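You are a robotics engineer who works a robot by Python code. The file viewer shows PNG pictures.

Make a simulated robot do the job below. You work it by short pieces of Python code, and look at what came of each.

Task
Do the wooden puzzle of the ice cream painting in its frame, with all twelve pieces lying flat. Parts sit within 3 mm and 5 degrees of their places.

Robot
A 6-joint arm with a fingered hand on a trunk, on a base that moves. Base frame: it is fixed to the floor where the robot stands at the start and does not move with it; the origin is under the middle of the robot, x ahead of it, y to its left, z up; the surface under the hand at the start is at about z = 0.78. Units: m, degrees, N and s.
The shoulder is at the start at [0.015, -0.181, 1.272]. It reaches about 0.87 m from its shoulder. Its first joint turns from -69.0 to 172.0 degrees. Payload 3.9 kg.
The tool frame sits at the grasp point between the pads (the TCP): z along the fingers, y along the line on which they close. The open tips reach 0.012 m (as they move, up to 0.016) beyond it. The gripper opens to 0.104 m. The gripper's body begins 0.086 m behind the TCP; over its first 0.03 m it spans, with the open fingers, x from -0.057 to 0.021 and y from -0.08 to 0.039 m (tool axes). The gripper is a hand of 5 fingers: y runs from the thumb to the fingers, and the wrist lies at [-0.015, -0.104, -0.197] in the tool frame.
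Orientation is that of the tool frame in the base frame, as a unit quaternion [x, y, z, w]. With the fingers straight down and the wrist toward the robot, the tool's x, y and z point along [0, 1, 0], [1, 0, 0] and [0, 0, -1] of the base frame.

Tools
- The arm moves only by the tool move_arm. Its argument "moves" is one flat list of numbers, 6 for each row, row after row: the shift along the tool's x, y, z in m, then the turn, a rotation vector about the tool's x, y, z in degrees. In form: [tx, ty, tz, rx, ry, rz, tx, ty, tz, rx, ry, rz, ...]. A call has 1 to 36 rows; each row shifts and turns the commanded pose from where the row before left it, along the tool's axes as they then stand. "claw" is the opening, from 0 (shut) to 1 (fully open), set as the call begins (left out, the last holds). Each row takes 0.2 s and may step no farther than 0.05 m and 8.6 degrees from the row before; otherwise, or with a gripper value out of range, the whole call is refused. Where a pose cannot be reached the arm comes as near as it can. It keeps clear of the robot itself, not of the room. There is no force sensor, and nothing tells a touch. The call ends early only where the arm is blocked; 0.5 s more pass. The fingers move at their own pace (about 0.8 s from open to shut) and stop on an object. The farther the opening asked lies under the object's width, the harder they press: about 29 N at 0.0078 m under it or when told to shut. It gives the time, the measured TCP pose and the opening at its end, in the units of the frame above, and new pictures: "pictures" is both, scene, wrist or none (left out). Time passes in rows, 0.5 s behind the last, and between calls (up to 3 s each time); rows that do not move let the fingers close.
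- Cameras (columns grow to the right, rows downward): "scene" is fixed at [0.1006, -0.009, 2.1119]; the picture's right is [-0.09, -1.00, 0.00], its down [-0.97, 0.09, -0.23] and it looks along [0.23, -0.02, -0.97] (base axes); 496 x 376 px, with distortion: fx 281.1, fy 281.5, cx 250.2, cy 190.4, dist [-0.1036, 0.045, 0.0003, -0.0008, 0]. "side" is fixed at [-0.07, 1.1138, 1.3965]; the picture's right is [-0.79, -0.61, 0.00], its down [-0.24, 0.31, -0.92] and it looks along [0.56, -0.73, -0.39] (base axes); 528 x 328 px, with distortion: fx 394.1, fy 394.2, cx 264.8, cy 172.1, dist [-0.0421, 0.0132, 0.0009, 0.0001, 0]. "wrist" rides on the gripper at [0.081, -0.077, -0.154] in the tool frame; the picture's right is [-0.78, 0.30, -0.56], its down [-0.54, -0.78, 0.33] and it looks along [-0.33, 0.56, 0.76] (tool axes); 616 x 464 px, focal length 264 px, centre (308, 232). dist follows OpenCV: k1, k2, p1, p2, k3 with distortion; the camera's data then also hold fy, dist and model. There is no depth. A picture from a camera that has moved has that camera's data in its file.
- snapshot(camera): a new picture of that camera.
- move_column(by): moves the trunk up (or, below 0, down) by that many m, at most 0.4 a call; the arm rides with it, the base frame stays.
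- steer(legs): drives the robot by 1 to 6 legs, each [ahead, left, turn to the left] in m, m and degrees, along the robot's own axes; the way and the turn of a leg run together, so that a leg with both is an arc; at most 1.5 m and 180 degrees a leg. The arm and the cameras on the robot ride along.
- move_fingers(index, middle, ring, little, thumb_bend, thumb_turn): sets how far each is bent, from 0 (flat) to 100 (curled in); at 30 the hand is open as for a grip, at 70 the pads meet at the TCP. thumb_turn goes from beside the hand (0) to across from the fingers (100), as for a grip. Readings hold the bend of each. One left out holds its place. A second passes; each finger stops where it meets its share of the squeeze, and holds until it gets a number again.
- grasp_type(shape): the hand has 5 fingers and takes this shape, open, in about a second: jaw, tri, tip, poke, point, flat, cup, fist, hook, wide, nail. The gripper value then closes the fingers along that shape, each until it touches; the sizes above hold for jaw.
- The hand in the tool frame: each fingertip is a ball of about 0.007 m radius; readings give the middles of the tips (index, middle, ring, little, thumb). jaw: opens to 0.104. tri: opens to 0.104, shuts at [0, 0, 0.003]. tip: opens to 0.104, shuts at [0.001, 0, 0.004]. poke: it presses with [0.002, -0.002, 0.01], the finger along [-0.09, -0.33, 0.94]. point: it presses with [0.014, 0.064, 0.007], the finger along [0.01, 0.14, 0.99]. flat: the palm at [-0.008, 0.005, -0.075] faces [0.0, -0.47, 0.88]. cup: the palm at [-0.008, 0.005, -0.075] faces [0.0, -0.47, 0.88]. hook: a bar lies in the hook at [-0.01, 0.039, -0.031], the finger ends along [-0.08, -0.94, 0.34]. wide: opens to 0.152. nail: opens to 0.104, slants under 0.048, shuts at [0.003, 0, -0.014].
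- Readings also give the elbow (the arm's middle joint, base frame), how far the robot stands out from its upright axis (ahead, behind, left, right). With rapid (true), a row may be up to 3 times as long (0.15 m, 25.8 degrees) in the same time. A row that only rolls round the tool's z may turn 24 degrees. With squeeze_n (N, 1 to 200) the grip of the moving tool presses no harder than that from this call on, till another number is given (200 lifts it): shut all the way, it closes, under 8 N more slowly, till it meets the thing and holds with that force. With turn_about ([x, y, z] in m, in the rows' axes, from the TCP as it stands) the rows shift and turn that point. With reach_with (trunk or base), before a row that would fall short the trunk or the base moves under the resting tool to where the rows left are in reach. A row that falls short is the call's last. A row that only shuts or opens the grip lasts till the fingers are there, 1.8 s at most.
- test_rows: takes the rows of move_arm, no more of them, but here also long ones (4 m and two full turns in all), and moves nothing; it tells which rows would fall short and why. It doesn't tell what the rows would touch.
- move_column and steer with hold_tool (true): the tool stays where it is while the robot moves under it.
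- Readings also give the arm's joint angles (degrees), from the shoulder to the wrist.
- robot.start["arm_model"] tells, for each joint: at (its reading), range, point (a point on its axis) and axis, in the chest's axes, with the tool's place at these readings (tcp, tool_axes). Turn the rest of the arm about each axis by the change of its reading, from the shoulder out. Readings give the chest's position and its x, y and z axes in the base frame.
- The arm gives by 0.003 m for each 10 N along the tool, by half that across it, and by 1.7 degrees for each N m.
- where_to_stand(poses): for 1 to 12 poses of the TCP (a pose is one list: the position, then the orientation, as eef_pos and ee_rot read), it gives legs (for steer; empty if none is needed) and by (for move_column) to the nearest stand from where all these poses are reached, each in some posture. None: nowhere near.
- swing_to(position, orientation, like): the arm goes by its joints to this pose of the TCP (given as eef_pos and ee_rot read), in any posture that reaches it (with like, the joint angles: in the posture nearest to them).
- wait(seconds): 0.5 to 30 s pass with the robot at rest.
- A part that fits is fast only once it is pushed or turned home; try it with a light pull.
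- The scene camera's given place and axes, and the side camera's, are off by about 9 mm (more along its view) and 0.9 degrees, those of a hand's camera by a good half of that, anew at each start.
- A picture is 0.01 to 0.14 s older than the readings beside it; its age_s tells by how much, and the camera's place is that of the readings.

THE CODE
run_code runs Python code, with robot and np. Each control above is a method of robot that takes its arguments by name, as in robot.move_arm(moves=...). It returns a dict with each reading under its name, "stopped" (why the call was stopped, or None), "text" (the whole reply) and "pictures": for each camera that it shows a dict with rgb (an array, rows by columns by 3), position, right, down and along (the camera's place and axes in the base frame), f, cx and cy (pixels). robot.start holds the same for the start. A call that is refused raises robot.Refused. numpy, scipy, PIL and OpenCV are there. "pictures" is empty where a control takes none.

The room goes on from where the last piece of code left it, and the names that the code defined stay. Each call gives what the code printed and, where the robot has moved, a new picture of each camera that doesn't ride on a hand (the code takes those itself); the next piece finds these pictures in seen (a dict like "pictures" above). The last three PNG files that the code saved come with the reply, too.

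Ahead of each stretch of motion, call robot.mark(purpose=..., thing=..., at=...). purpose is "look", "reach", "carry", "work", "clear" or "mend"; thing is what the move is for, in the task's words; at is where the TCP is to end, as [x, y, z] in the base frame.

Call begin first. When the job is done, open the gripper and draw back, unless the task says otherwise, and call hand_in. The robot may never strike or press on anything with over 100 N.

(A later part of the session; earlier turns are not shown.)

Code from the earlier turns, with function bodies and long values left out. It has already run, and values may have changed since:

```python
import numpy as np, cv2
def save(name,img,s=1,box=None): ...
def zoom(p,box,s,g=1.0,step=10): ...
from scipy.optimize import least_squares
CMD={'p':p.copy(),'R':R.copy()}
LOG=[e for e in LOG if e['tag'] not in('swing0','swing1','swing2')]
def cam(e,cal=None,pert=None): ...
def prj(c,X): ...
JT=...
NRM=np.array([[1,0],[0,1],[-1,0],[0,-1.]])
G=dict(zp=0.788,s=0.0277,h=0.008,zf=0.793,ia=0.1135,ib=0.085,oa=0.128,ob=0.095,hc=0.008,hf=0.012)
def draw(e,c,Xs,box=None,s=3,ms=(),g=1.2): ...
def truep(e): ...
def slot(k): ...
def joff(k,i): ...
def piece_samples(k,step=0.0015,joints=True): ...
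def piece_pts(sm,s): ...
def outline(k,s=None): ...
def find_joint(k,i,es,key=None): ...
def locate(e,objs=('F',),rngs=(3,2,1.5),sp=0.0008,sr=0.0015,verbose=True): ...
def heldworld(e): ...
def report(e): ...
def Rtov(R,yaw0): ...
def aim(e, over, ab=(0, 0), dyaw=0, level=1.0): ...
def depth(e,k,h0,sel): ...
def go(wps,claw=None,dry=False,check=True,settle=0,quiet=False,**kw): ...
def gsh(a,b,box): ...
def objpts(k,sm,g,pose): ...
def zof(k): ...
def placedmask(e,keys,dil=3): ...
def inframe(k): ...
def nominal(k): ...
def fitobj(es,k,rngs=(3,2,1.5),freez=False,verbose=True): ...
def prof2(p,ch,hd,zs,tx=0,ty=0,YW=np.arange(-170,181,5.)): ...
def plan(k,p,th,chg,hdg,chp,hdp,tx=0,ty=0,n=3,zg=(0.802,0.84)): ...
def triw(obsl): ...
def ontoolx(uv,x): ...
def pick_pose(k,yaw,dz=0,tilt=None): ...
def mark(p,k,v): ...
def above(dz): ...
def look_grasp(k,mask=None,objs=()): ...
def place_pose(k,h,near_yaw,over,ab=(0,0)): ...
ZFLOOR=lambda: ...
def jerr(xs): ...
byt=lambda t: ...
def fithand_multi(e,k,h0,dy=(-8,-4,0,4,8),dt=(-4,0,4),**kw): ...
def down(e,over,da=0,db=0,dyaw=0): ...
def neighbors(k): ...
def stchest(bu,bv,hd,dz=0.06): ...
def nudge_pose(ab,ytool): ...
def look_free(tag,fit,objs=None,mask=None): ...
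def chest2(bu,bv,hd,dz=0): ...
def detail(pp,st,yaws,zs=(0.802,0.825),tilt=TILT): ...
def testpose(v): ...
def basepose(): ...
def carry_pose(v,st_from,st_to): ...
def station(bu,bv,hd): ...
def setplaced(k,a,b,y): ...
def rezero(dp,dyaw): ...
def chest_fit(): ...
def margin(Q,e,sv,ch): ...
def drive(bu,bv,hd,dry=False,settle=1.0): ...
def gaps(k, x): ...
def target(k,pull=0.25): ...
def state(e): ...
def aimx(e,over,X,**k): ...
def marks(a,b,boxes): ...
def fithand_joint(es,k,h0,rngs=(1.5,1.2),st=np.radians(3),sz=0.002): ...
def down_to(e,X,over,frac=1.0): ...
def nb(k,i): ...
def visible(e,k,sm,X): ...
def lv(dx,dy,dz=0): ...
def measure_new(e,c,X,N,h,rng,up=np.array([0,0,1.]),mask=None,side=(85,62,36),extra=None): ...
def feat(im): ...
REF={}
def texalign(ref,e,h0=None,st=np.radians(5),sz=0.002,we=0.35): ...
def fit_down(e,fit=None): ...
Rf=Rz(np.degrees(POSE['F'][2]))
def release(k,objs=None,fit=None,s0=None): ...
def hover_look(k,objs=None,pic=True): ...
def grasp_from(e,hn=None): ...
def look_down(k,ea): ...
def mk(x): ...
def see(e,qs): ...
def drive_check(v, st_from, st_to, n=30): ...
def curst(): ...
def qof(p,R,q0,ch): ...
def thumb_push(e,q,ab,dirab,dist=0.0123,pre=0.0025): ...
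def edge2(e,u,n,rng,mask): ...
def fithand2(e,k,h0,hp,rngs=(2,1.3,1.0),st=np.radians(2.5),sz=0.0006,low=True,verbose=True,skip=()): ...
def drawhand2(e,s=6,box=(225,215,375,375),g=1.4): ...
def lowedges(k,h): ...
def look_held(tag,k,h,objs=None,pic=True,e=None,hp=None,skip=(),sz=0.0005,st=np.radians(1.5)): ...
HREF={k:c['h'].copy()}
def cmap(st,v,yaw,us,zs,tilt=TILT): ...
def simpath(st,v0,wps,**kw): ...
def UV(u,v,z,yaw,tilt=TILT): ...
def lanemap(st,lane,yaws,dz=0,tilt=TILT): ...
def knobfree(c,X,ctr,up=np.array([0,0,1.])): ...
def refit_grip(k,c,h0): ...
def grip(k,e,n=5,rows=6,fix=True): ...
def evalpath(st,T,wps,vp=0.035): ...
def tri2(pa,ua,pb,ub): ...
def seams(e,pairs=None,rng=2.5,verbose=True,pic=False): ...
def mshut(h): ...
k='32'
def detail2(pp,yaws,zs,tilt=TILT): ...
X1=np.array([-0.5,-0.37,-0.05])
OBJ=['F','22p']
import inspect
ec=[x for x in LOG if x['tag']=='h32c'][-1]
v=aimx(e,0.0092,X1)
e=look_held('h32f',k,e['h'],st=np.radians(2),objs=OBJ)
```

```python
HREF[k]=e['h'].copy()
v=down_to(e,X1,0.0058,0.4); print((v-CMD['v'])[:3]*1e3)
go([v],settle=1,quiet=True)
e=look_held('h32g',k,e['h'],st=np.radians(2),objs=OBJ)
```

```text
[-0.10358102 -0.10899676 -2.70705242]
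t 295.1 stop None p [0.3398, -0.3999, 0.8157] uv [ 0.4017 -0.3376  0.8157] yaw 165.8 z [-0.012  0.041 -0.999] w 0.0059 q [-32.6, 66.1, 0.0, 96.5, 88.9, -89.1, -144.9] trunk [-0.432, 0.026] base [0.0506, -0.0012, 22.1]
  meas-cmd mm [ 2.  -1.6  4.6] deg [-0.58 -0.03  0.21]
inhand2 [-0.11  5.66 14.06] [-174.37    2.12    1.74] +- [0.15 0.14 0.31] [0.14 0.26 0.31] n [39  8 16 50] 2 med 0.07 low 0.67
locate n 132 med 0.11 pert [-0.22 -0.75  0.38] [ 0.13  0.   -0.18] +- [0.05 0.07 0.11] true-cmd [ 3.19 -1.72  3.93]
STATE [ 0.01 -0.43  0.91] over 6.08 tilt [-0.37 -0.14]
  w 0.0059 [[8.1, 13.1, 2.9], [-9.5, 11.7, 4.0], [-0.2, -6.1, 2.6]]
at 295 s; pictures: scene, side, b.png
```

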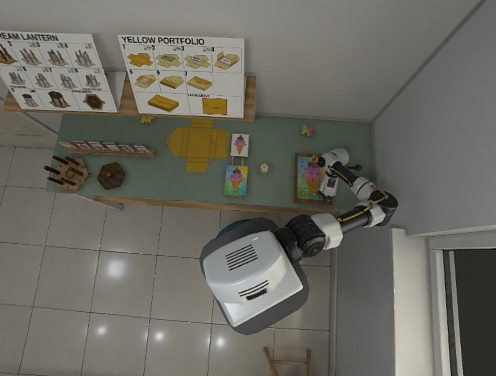

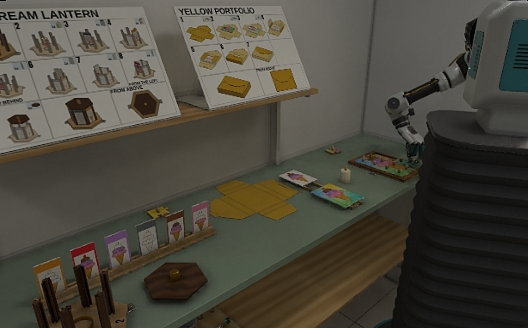

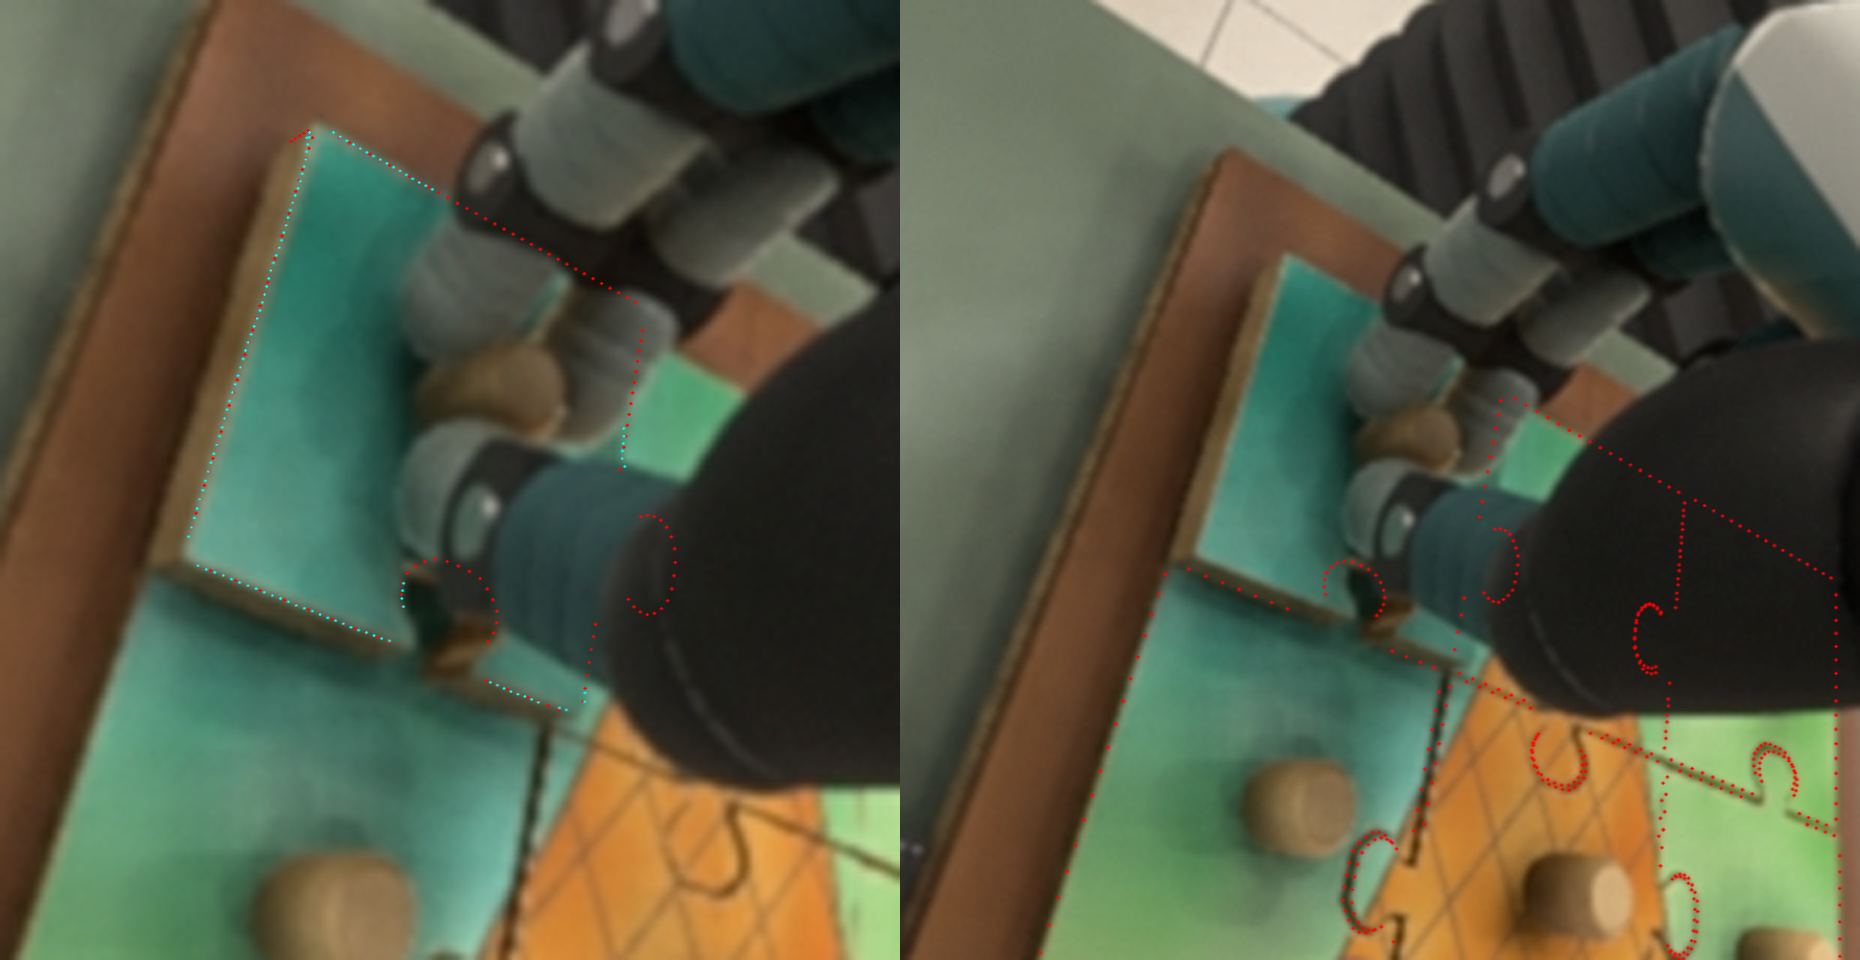

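```python
v=down_to(e,np.array([-0.1,-0.15,0.2]),0.0003,0.7); print((v-CMD['v'])[:3]*1e3,(v-CMD['v'])[3])
go([v],settle=1,vp=0.004,quiet=True)
e=look_held('h32h',k,e['h'],st=np.radians(2),objs=OBJ)
```

```text
[-0.04571723  0.20969846 -5.78146826] -0.4979453581697726
t 296.2 stop None p [0.3405, -0.3991, 0.8112] uv [ 0.4023 -0.3367  0.8112] yaw 165.5 z [-0.003  0.043 -0.999] w 0.0054 q [-32.3, 65.1, 0.0, 96.1, 88.0, -88.8, -144.8] trunk [-0.432, 0.026] base [0.0506, -0.0012, 22.1]
  meas-cmd mm [ 2.7 -1.   5.9] deg [-0.48 -0.52  0.37]
inhand2 [-0.41  6.4  14.53] [-174.43    5.41   -1.05] +- [0.16 0.16 0.37] [0.16 0.41 0.39] n [40  3 14 50] 4 med 0.09 low 0.33
locate n 139 med 0.13 pert [-0.51  1.22 -0.18] [ 0.22 -0.08 -0.15] +- [0.05 0.07 0.1 ] true-cmd [ 2.72 -0.62  4.54]
STATE [-1.62  0.9   0.28] over 0.42 tilt [2.14 2.64]
  w 0.0054 [[8.1, 13.1, 2.9], [-9.5, 11.7, 4.0], [-0.2, -6.1, 2.6]]
at 296 s; pictures: scene, side, b.png
```

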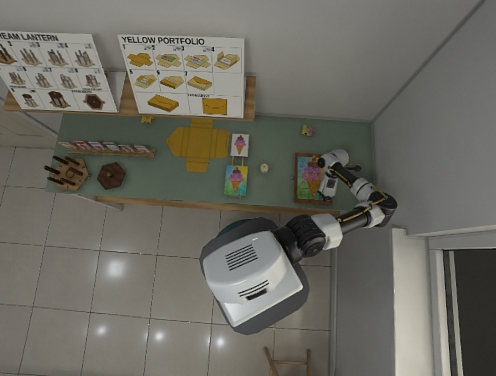

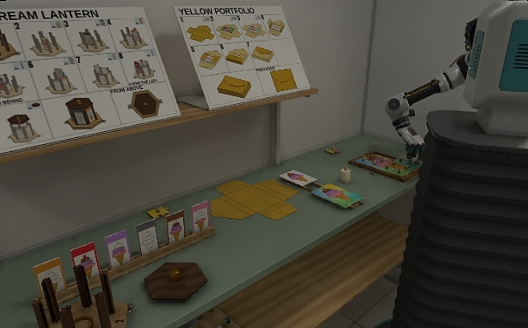

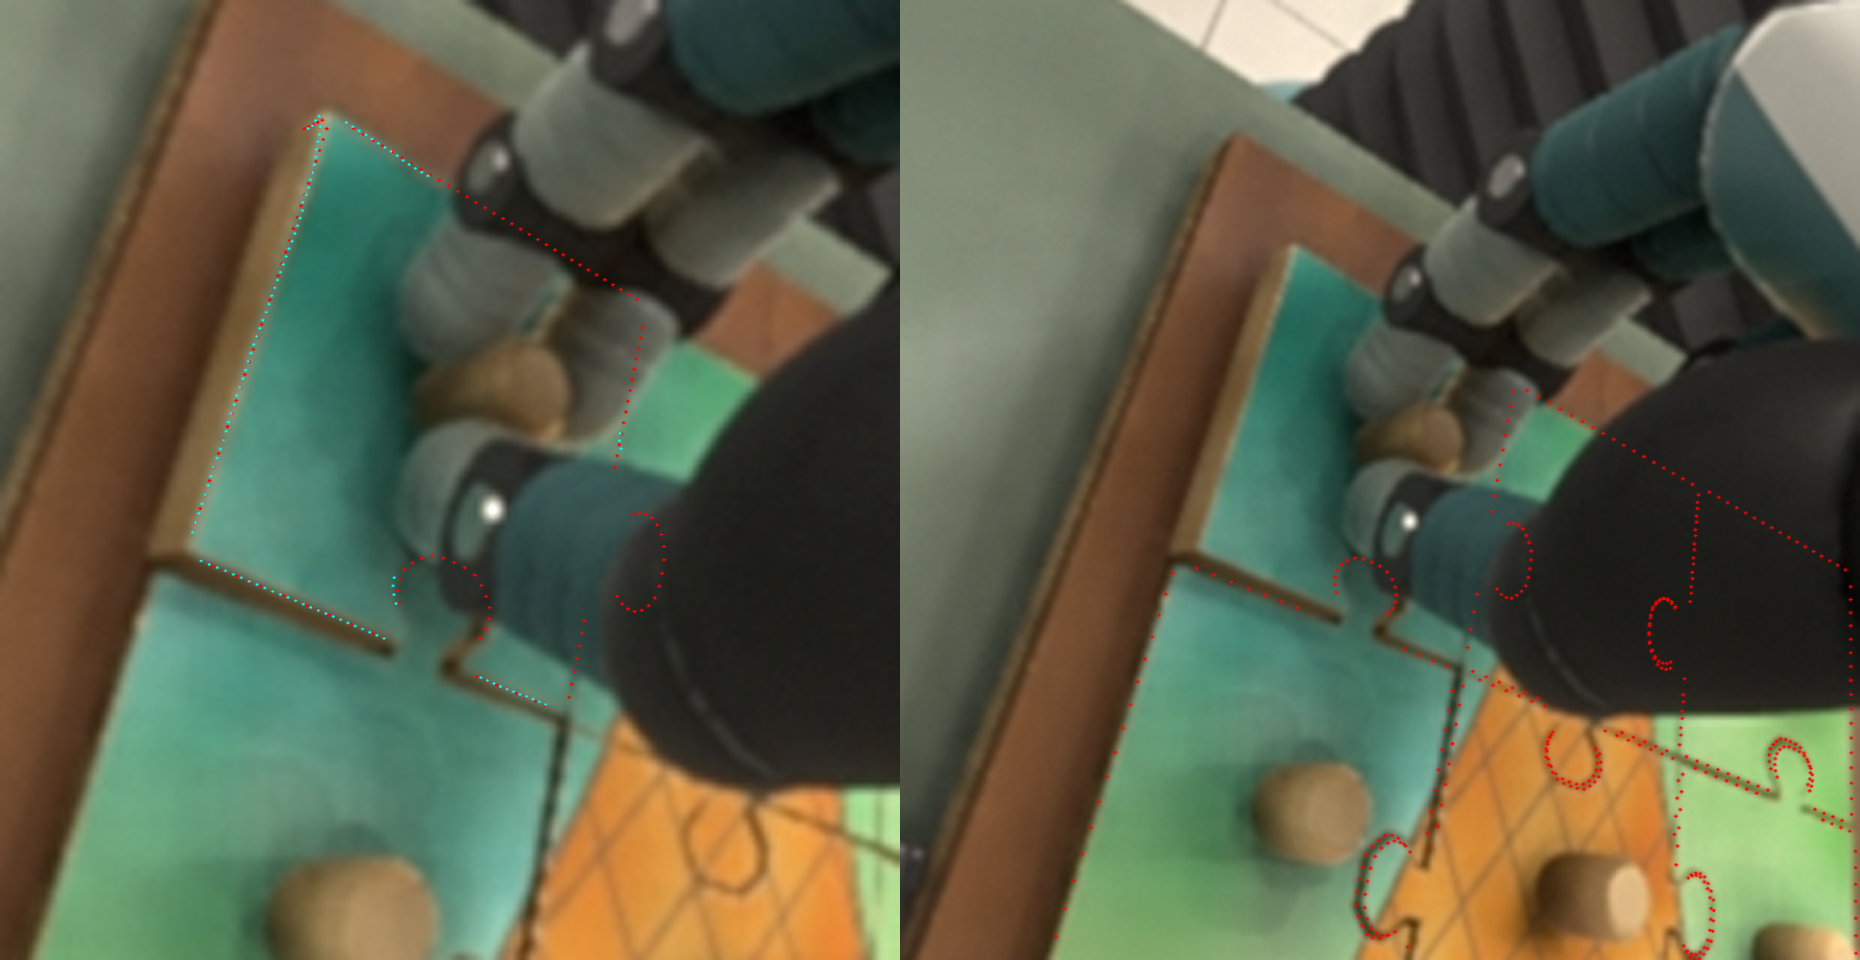

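```python
eg_=[x for x in LOG if x['tag']=='h32g'][-1]
save('b.png',np.hstack([draw(eg_,cam(eg_),[],(235,200,360,345),7,g=1.4),draw(e,cam(e),[],(235,200,360,345),7,g=1.4)]))
for sz,st_ in((0.0005,2),(0.001,6),(0.003,10)):
    x=dict(e); fithand2(x,k,e['h'],HREF[k],rngs=(1.5,1.0),sz=sz,st=np.radians(st_)); s=state(x); print(s[0].round(2),round(s[1],2),s[2].round(2))
print(G, '32' in REF)
```

```text
inhand2 [-0.36  6.37 14.48] [-174.42    5.43   -1.01] +- [0.16 0.15 0.36] [0.16 0.4  0.39] n [40  3 14 49] 4 med 0.09 low 0.47
[-1.58  0.84  0.3 ] 0.46 [2.1  2.67]
inhand2 [-0.58  6.7  15.41] [-174.33    6.17   -1.61] +- [0.18 0.17 0.41] [0.17 0.48 0.4 ] n [42  3 14 49] 4 med 0.09 low 0.43
[-1.99  1.04  0.38] -0.45 [2.77 3.35]
inhand2 [-0.67  6.85 15.88] [-174.24    6.62   -1.81] +- [0.19 0.17 0.41] [0.17 0.51 0.4 ] n [42  2 14 49] 4 med 0.09 low 0.43
[-2.17  1.11  0.46] -0.92 [3.01 3.78]
{'zp': np.float64(0.7885026646822866), 's': np.float64(0.026627705985806903), 'h': 0.008, 'zf': np.float64(0.791651309453306), 'ia': np.float64(0.10800363811924264), 'ib': np.float64(0.08122614831351341), 'oa': np.float64(0.12753569007907814), 'ob': np.float64(0.09482810042759214), 'hc': 0.005, 'hf': 0.011, 'ot': np.float64(0.12790963010190784), 'zq': np.float64(0.7950071632916765)} False
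at 296 s; pictures: b.png
```

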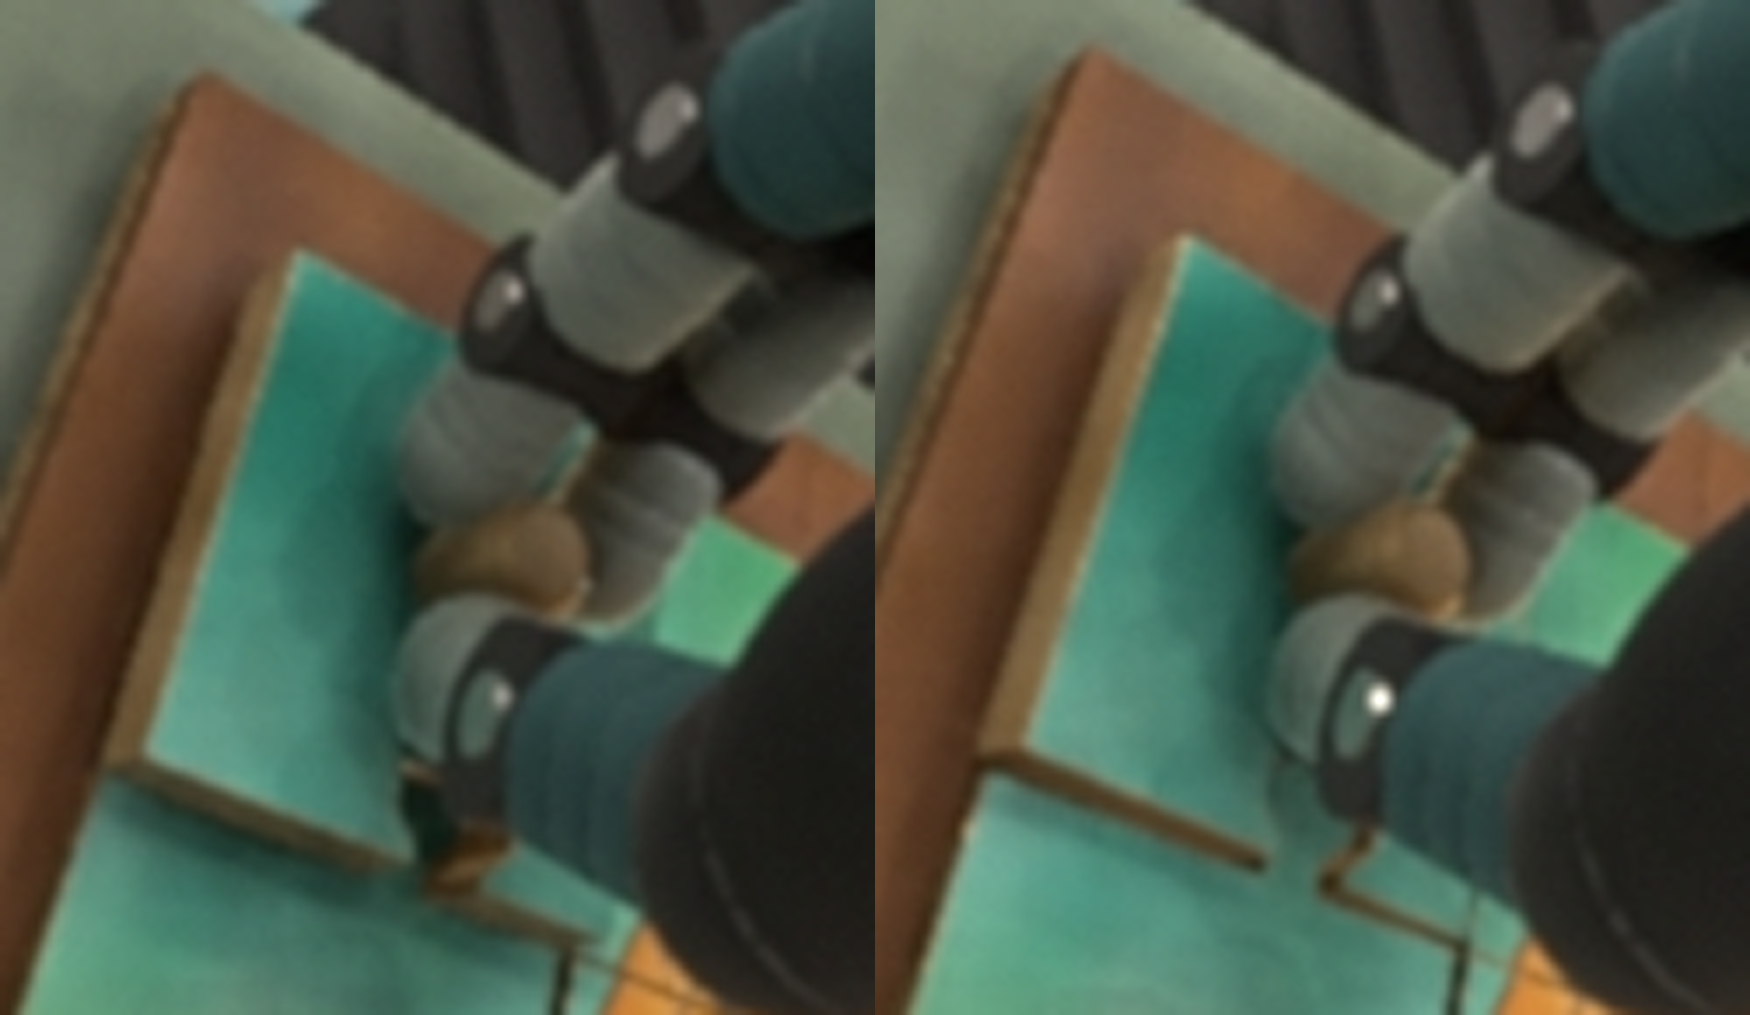

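```python
def backp(e,u,z):
    c=cam(e)
    # invert prj numerically at height z
    out=[]
    for uu in u:
        f=lambda xy:prj(c,np.array([[xy[0],xy[1],z]]))[0]-uu
        out.append(least_squares(f,slot(e['hk'])[:2],x_scale=1e-3).x)
    return ((np.c_[np.array(out),np.zeros(len(out))]-np.r_[slot(e['hk'])[:2],0])@Rf*1e3)[:,:2]
for x in (eg_,e):
  print(x['tag'])
  for side in range(4):
    m=x['hs'][:,0]==side
    if m.sum()<3: continue
    u=x['hm']['u'][m]; idx=np.linspace(0,len(u)-1,min(4,len(u))).astype(int)
    for zz in ((14,) if x is eg_ else (8,10,12.65)):
        print(' side',side,'z',zz,backp(x,u[idx],ZFLOOR()+zz*1e-3).round(1).tolist())
print(JT['32'],NRM)
```

```text
h32g
 side 0 z 14 [[26.9, -24.6], [26.8, -12.6], [26.2, 13.5], [20.0, -0.6]]
 side 1 z 14 [[24.1, 27.0], [-5.0, 26.8], [-6.8, 26.0], [-9.6, 25.6]]
 side 2 z 14 [[-26.4, -10.2], [-26.4, -15.2], [-26.3, -20.2], [-26.3, -25.2]]
 side 3 z 14 [[-24.1, -27.9], [-8.3, -27.2], [7.7, -27.0], [24.6, -26.6]]
h32h
 side 0 z 8 [[25.3, -23.0], [25.4, -10.3], [25.5, 14.9], [19.0, -0.2]]
 side 0 z 10 [[25.9, -23.9], [26.0, -11.3], [26.0, 13.5], [19.6, -1.4]]
 side 0 z 12.65 [[26.6, -25.1], [26.7, -12.7], [26.8, 11.7], [20.5, -2.9]]
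 side 1 z 8 [[-7.7, 27.8], [-8.5, 27.3], [-9.5, 27.2]]
 side 1 z 10 [[-6.7, 26.3], [-7.5, 25.8], [-8.5, 25.7]]
 side 1 z 12.65 [[-5.4, 24.2], [-6.2, 23.7], [-7.2, 23.6]]
 side 2 z 8 [[-28.8, -9.4], [-28.9, -13.3], [-29.3, -17.2], [-29.6, -22.1]]
 side 2 z 10 [[-27.5, -10.5], [-27.7, -14.3], [-28.0, -18.2], [-28.3, -23.0]]
 side 2 z 12.65 [[-25.8, -11.9], [-26.0, -15.7], [-26.3, -19.5], [-26.6, -24.2]]
 side 3 z 8 [[-27.2, -25.2], [-10.9, -24.3], [5.6, -24.8], [22.9, -24.9]]
 side 3 z 10 [[-26.0, -26.1], [-9.9, -25.1], [6.4, -25.6], [23.5, -25.7]]
 side 3 z 12.65 [[-24.3, -27.2], [-8.5, -26.3], [7.5, -26.8], [24.3, -26.9]]
(-1, 1, 0, 0) [[ 1.  0.]
 [ 0.  1.]
 [-1.  0.]
 [ 0. -1.]]
at 296 s; pictures: none, as the robot has not moved
```

```python
v=CMD['v']+np.r_[Rf@np.array([0.0003,0.001,0]),0,0,0]
go([v],settle=1,quiet=True)
e=look_held('h32i',k,HREF[k],st=np.radians(4),objs=OBJ,sz=0.0003)
```

```text
t 297.1 stop None p [0.3407, -0.399, 0.8109] uv [ 0.4025 -0.3366  0.8109] yaw 165.5 z [-0.003  0.043 -0.999] w 0.0054 q [-32.1, 64.9, 0.0, 96.0, 87.7, -89.0, -144.8] trunk [-0.432, 0.026] base [0.0506, -0.0012, 22.1]
  meas-cmd mm [ 2.4 -1.8  5.6] deg [-0.48 -0.53  0.44]
inhand2 [-0.29  6.39 14.22] [-174.61    5.09   -0.51] +- [0.13 0.13 0.27] [0.16 0.39 0.35] n [37  3 14 48] 5 med 0.09 low 0.22
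locate n 141 med 0.11 pert [-0.58  1.17 -0.1 ] [ 0.21 -0.07 -0.16] +- [0.05 0.07 0.1 ] true-cmd [ 2.53 -1.4   4.28]
STATE [-1.3   0.98  0.12] over 0.45 tilt [1.57 2.43]
  w 0.0054 [[8.1, 13.1, 2.9], [-9.5, 11.7, 4.0], [-0.2, -6.1, 2.6]]
at 297 s; pictures: scene, side, b.png
```

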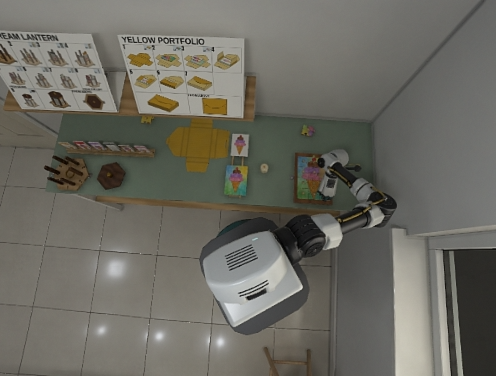

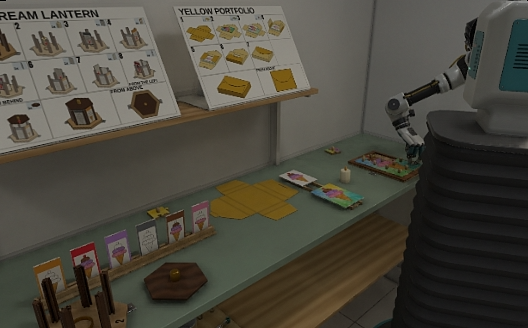

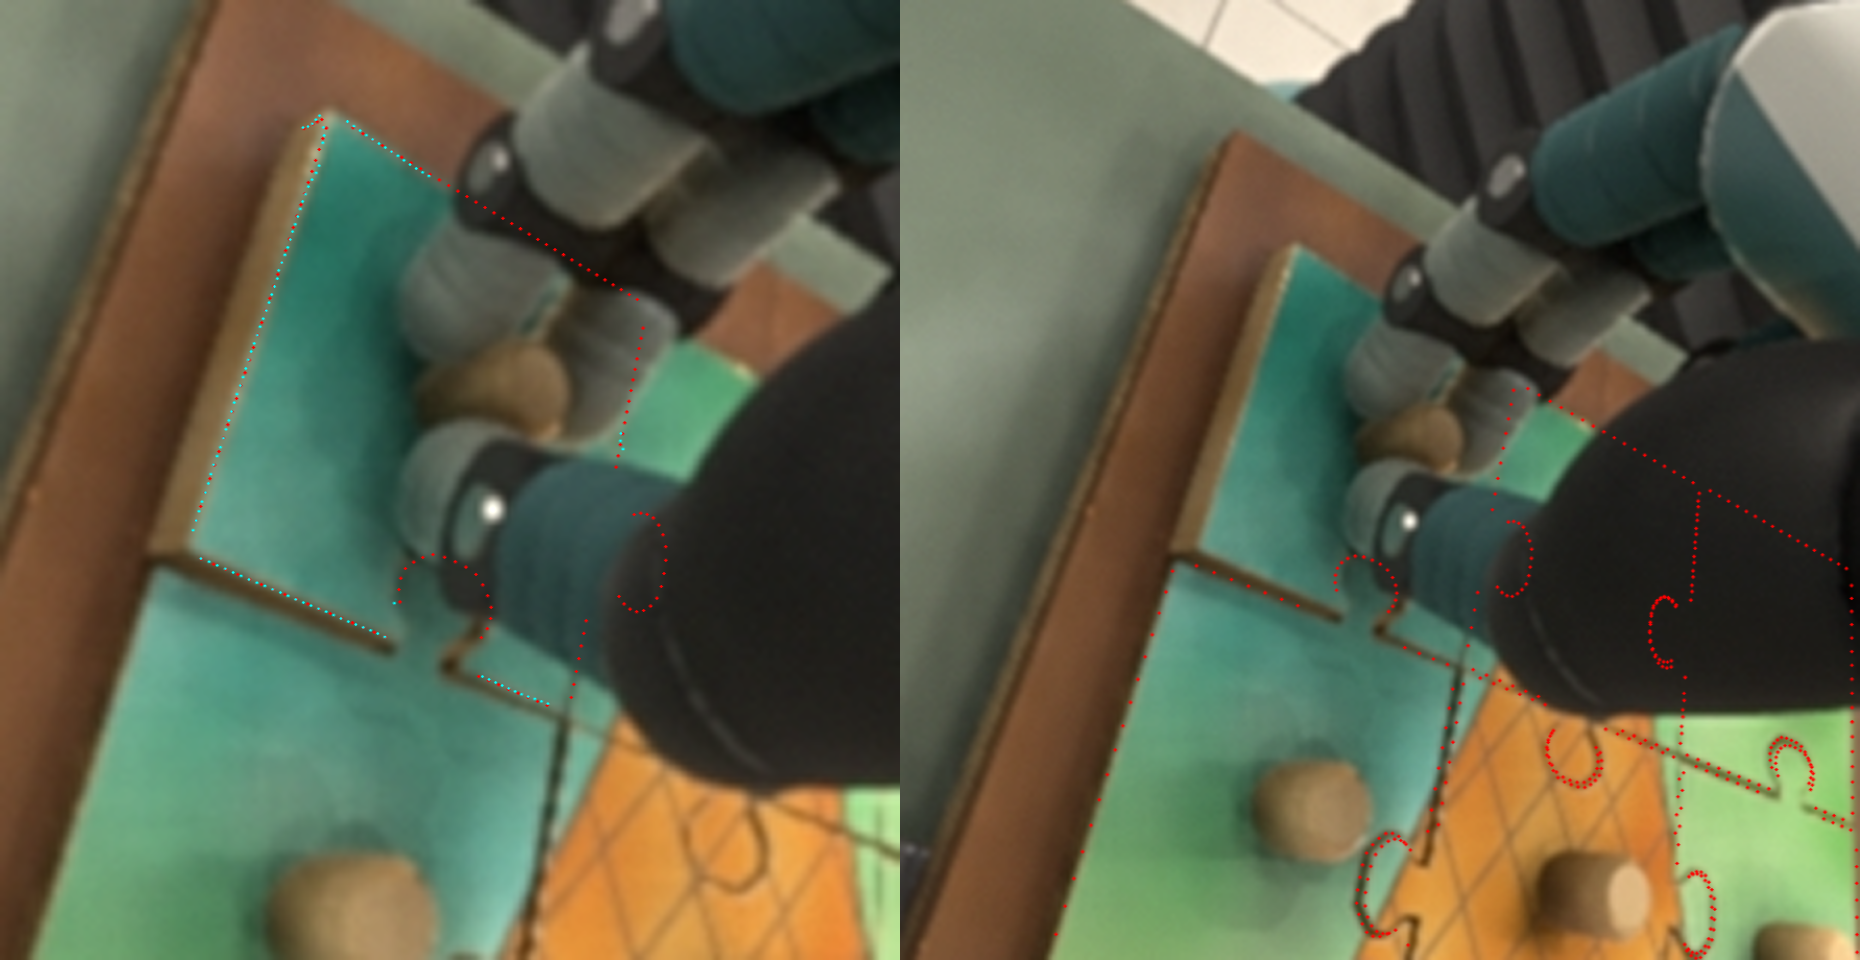

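```python
v=CMD['v']+np.r_[Rf@np.array([0.0003,0.0014,0.0003]),0,0,0]
go([v],settle=1,quiet=True)
e=look_held('h32j',k,HREF[k],st=np.radians(4),objs=OBJ,sz=0.0003)
for x in LOG[-4:]: print(x['tag'],(Rf.T@(truep(x)-slot(k))*1e3).round(2))
```

```text
t 298.3 stop None p [0.3412, -0.3967, 0.8103] uv [ 0.4026 -0.3342  0.8103] yaw 165.5 z [-0.003  0.043 -0.999] w 0.0054 q [-31.8, 64.5, 0.0, 96.0, 87.4, -89.3, -144.7] trunk [-0.432, 0.026] base [0.0506, -0.0012, 22.1]
  meas-cmd mm [ 2.4 -0.9  4.7] deg [-0.48 -0.53  0.44]
inhand2 [ 0.41  6.2  14.4 ] [-174.02    4.89    1.85] +- [0.14 0.14 0.27] [0.18 0.44 0.34] n [38  3 16 50] 0 med 0.12 low nan
locate n 139 med 0.27 pert [ 0.27  0.12 -0.49] [ 0.26 -0.16  0.06] +- [0.05 0.08 0.11] true-cmd [ 2.3  -2.35  3.46]
STATE [-0.63  0.69  0.88] over -0.27 tilt [-0.77  2.4 ]
  w 0.0054 [[8.1, 13.1, 2.9], [-9.5, 11.7, 4.0], [-0.2, -6.1, 2.6]]
h32g [ 5.89 -1.61 23.34]
h32h [ 5.17 -0.4  18.17]
h32i [ 5.4  -0.2  17.91]
h32j [ 5.64  0.22 17.39]
at 298 s; pictures: scene, side, b.png
```

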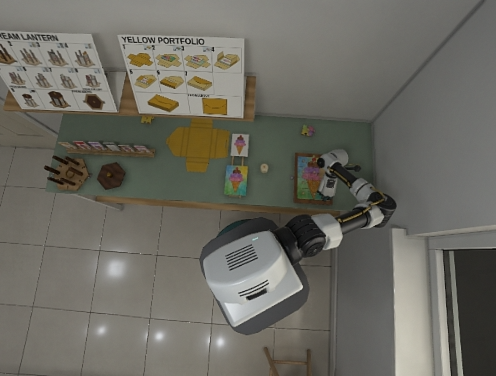

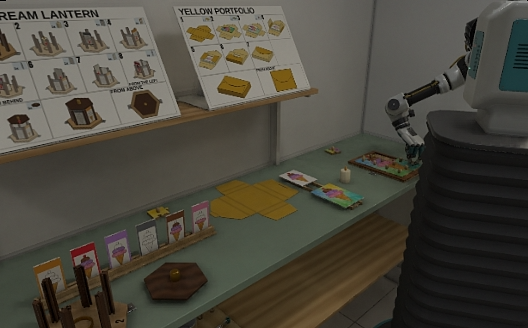

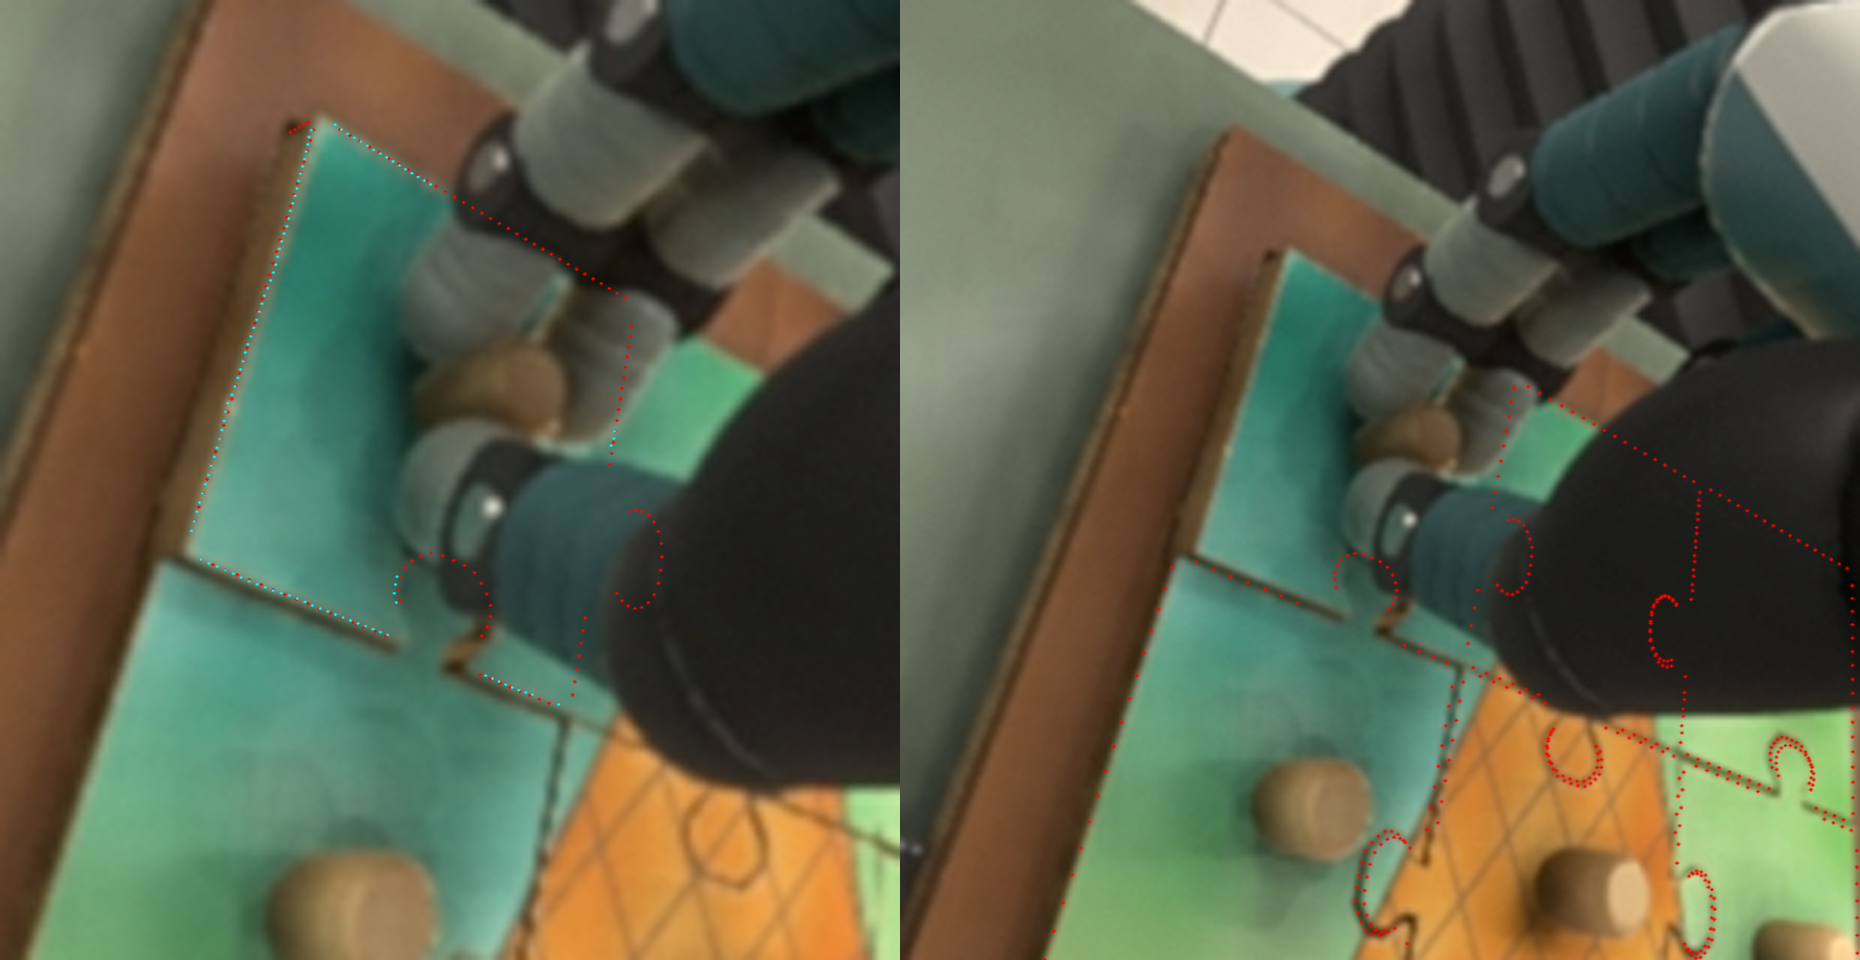

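```python
print('cam',(Rf.T@(cam(e)[0]-slot(k))*1e3).round(1))
locate(e,['F','21p','20p']); s=state(e); print(s)
print(see(e,['22p','21p']))
for side in range(4):
    m=e['hs'][:,0]==side
    if m.sum()<3: continue
    u=e['hm']['u'][m]; idx=np.linspace(0,len(u)-1,min(4,len(u))).astype(int)
    for zz in (8,10,12):
        print(' side',side,'z',zz,backp(e,u[idx],ZFLOOR()+zz*1e-3).round(1).tolist())
eh=[x for x in LOG if x['tag']=='h32h'][-1]
save('b.png',np.hstack([draw(eh,cam(eh),[],(235,200,360,345),7,g=1.6),draw(e,cam(e),[],(235,200,360,345),7,g=1.6)]))
```

```text
cam [ 68.5 -89.9 154.9]
locate n 96 med 0.08 pert [1.06 0.38 0.15] [0.03 0.01 0.05] +- [0.22 0.14 0.25] true-cmd [ 3.09 -2.1   4.1 ]
(array([0.06264661, 0.97403063, 0.86934489]), np.float64(0.379417263780657), array([-0.64841539,  2.65418904]))
22p [0.53 0.2  0.12] dz -0.00 +- [0.02 0.02 0.05 0.  ] n 107 med 0.05
21p [-0.5  0.5  0. ] dz 0.00 +- [10.   10.   17.19  0.  ] n 0 med nan
{'22p': array([0.53461853, 0.19721755, 0.11705824]), '21p': array([-0.5,  0.5,  0. ])}
 side 0 z 8 [[26.4, -22.1], [26.3, -10.2], [26.2, 1.6], [20.0, 1.0]]
 side 0 z 10 [[27.0, -23.0], [26.9, -11.3], [26.8, 0.4], [20.6, -0.2]]
 side 0 z 12 [[27.6, -23.9], [27.5, -12.3], [27.4, -0.8], [21.3, -1.4]]
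 side 1 z 8 [[-6.2, 26.9], [-7.2, 27.1], [-8.2, 27.0]]
 side 1 z 10 [[-5.2, 25.3], [-6.2, 25.6], [-7.2, 25.5]]
 side 1 z 12 [[-4.2, 23.8], [-5.2, 24.0], [-6.2, 24.0]]
 side 2 z 8 [[-26.7, -7.9], [-26.8, -12.8], [-27.0, -17.7], [-27.3, -22.6]]
 side 2 z 10 [[-25.4, -9.0], [-25.5, -13.8], [-25.7, -18.6], [-26.0, -23.5]]
 side 2 z 12 [[-24.1, -10.0], [-24.3, -14.8], [-24.4, -19.6], [-24.7, -24.3]]
 side 3 z 8 [[-25.0, -25.3], [-9.1, -24.5], [7.0, -24.4], [24.1, -24.1]]
 side 3 z 10 [[-23.8, -26.2], [-8.0, -25.3], [7.8, -25.3], [24.7, -24.9]]
 side 3 z 12 [[-22.5, -27.0], [-7.0, -26.2], [8.7, -26.1], [25.3, -25.8]]
at 298 s; pictures: b.png
```

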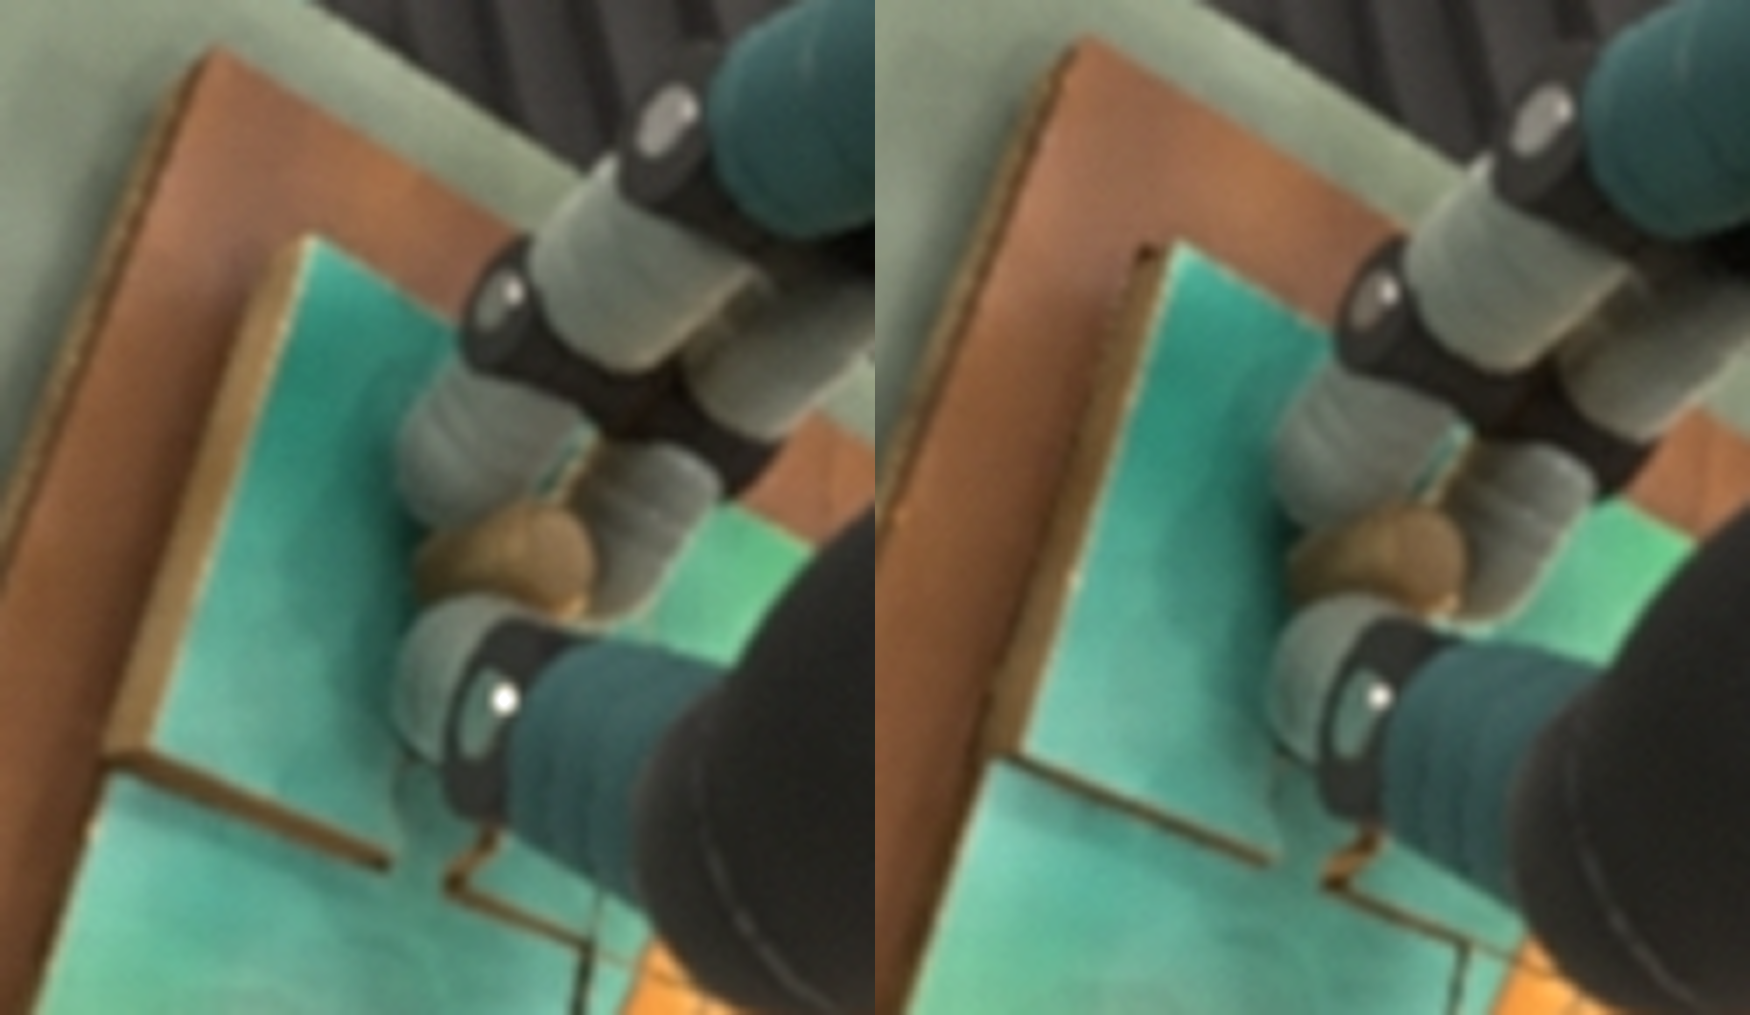

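```python
setplaced('22p',0.5,0.2,0.12)
v=aimx(e,-0.0008,np.array([0,0.5,0.4])); print((Rf.T@(v-CMD['v'])[:3])*1e3,(v-CMD['v'])[3:])
go([v],settle=1,va=3,quiet=True)
e=look_held('h32k',k,e['h'],st=np.radians(4),objs=['F','20p'],sz=0.0005)
print(see(e,['22p']))
for side in range(4):
    m=e['hs'][:,0]==side
    if m.sum()<3: continue
    u=e['hm']['u'][m]; idx=np.linspace(0,len(u)-1,min(4,len(u))).astype(int)
    print(' side',side,backp(e,u[idx],ZFLOOR()+8e-3).round(1).tolist())
```

```text
[ 0.17775424 -1.55660897 -1.30250999] [-0.44434499 -0.9014792  -2.58037196]
t 299.1 stop None p [0.3408, -0.3979, 0.808] uv [ 0.4024 -0.3355  0.808 ] yaw 164.9 z [-0.01   0.085 -0.996] w 0.0053 q [-31.4, 64.8, 0.0, 93.9, 90.1, -89.2, -147.6] trunk [-0.432, 0.026] base [0.0506, -0.0012, 22.1]
  meas-cmd mm [ 2.1 -0.5  3.7] deg [-0.79 -0.29  0.15]
inhand2 [ 0.47  6.25 14.08] [-174.64    2.62    4.1 ] +- [0.16 0.17 0.35] [0.21 0.37 0.44] n [35  4 16 50] 1 med 0.07 low 0.59
locate n 91 med 0.10 pert [ 0.59 -0.11  0.63] [ 0.06  0.03 -0.02] +- [0.22 0.16 0.26] true-cmd [ 2.86 -1.03  4.46]
STATE [-0.15  1.65 -0.53] over -0.12 tilt [-2.33 -1.84]
  w 0.0053 [[9.6, 12.6, 3.8], [-9.5, 11.7, 4.0], [-0.2, -6.1, 2.6]]
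22p [ 0.26  0.34 -0.16] dz -0.00 +- [0.02 0.03 0.05 0.  ] n 105 med 0.05
{'22p': array([ 0.26153891,  0.34257757, -0.15879647])}
 side 0 [[25.9, -23.5], [25.9, -12.3], [25.8, -1.0], [25.6, 26.9]]
 side 1 [[23.9, 29.2], [-7.0, 29.3], [-7.8, 28.4], [-8.7, 28.4]]
 side 2 [[-26.0, -8.6], [-26.0, -13.6], [-26.1, -18.6], [-26.2, -23.6]]
 side 3 [[-24.0, -26.1], [-8.7, -25.7], [6.9, -25.6], [23.6, -25.4]]
at 299 s; pictures: scene, side, b.png
```

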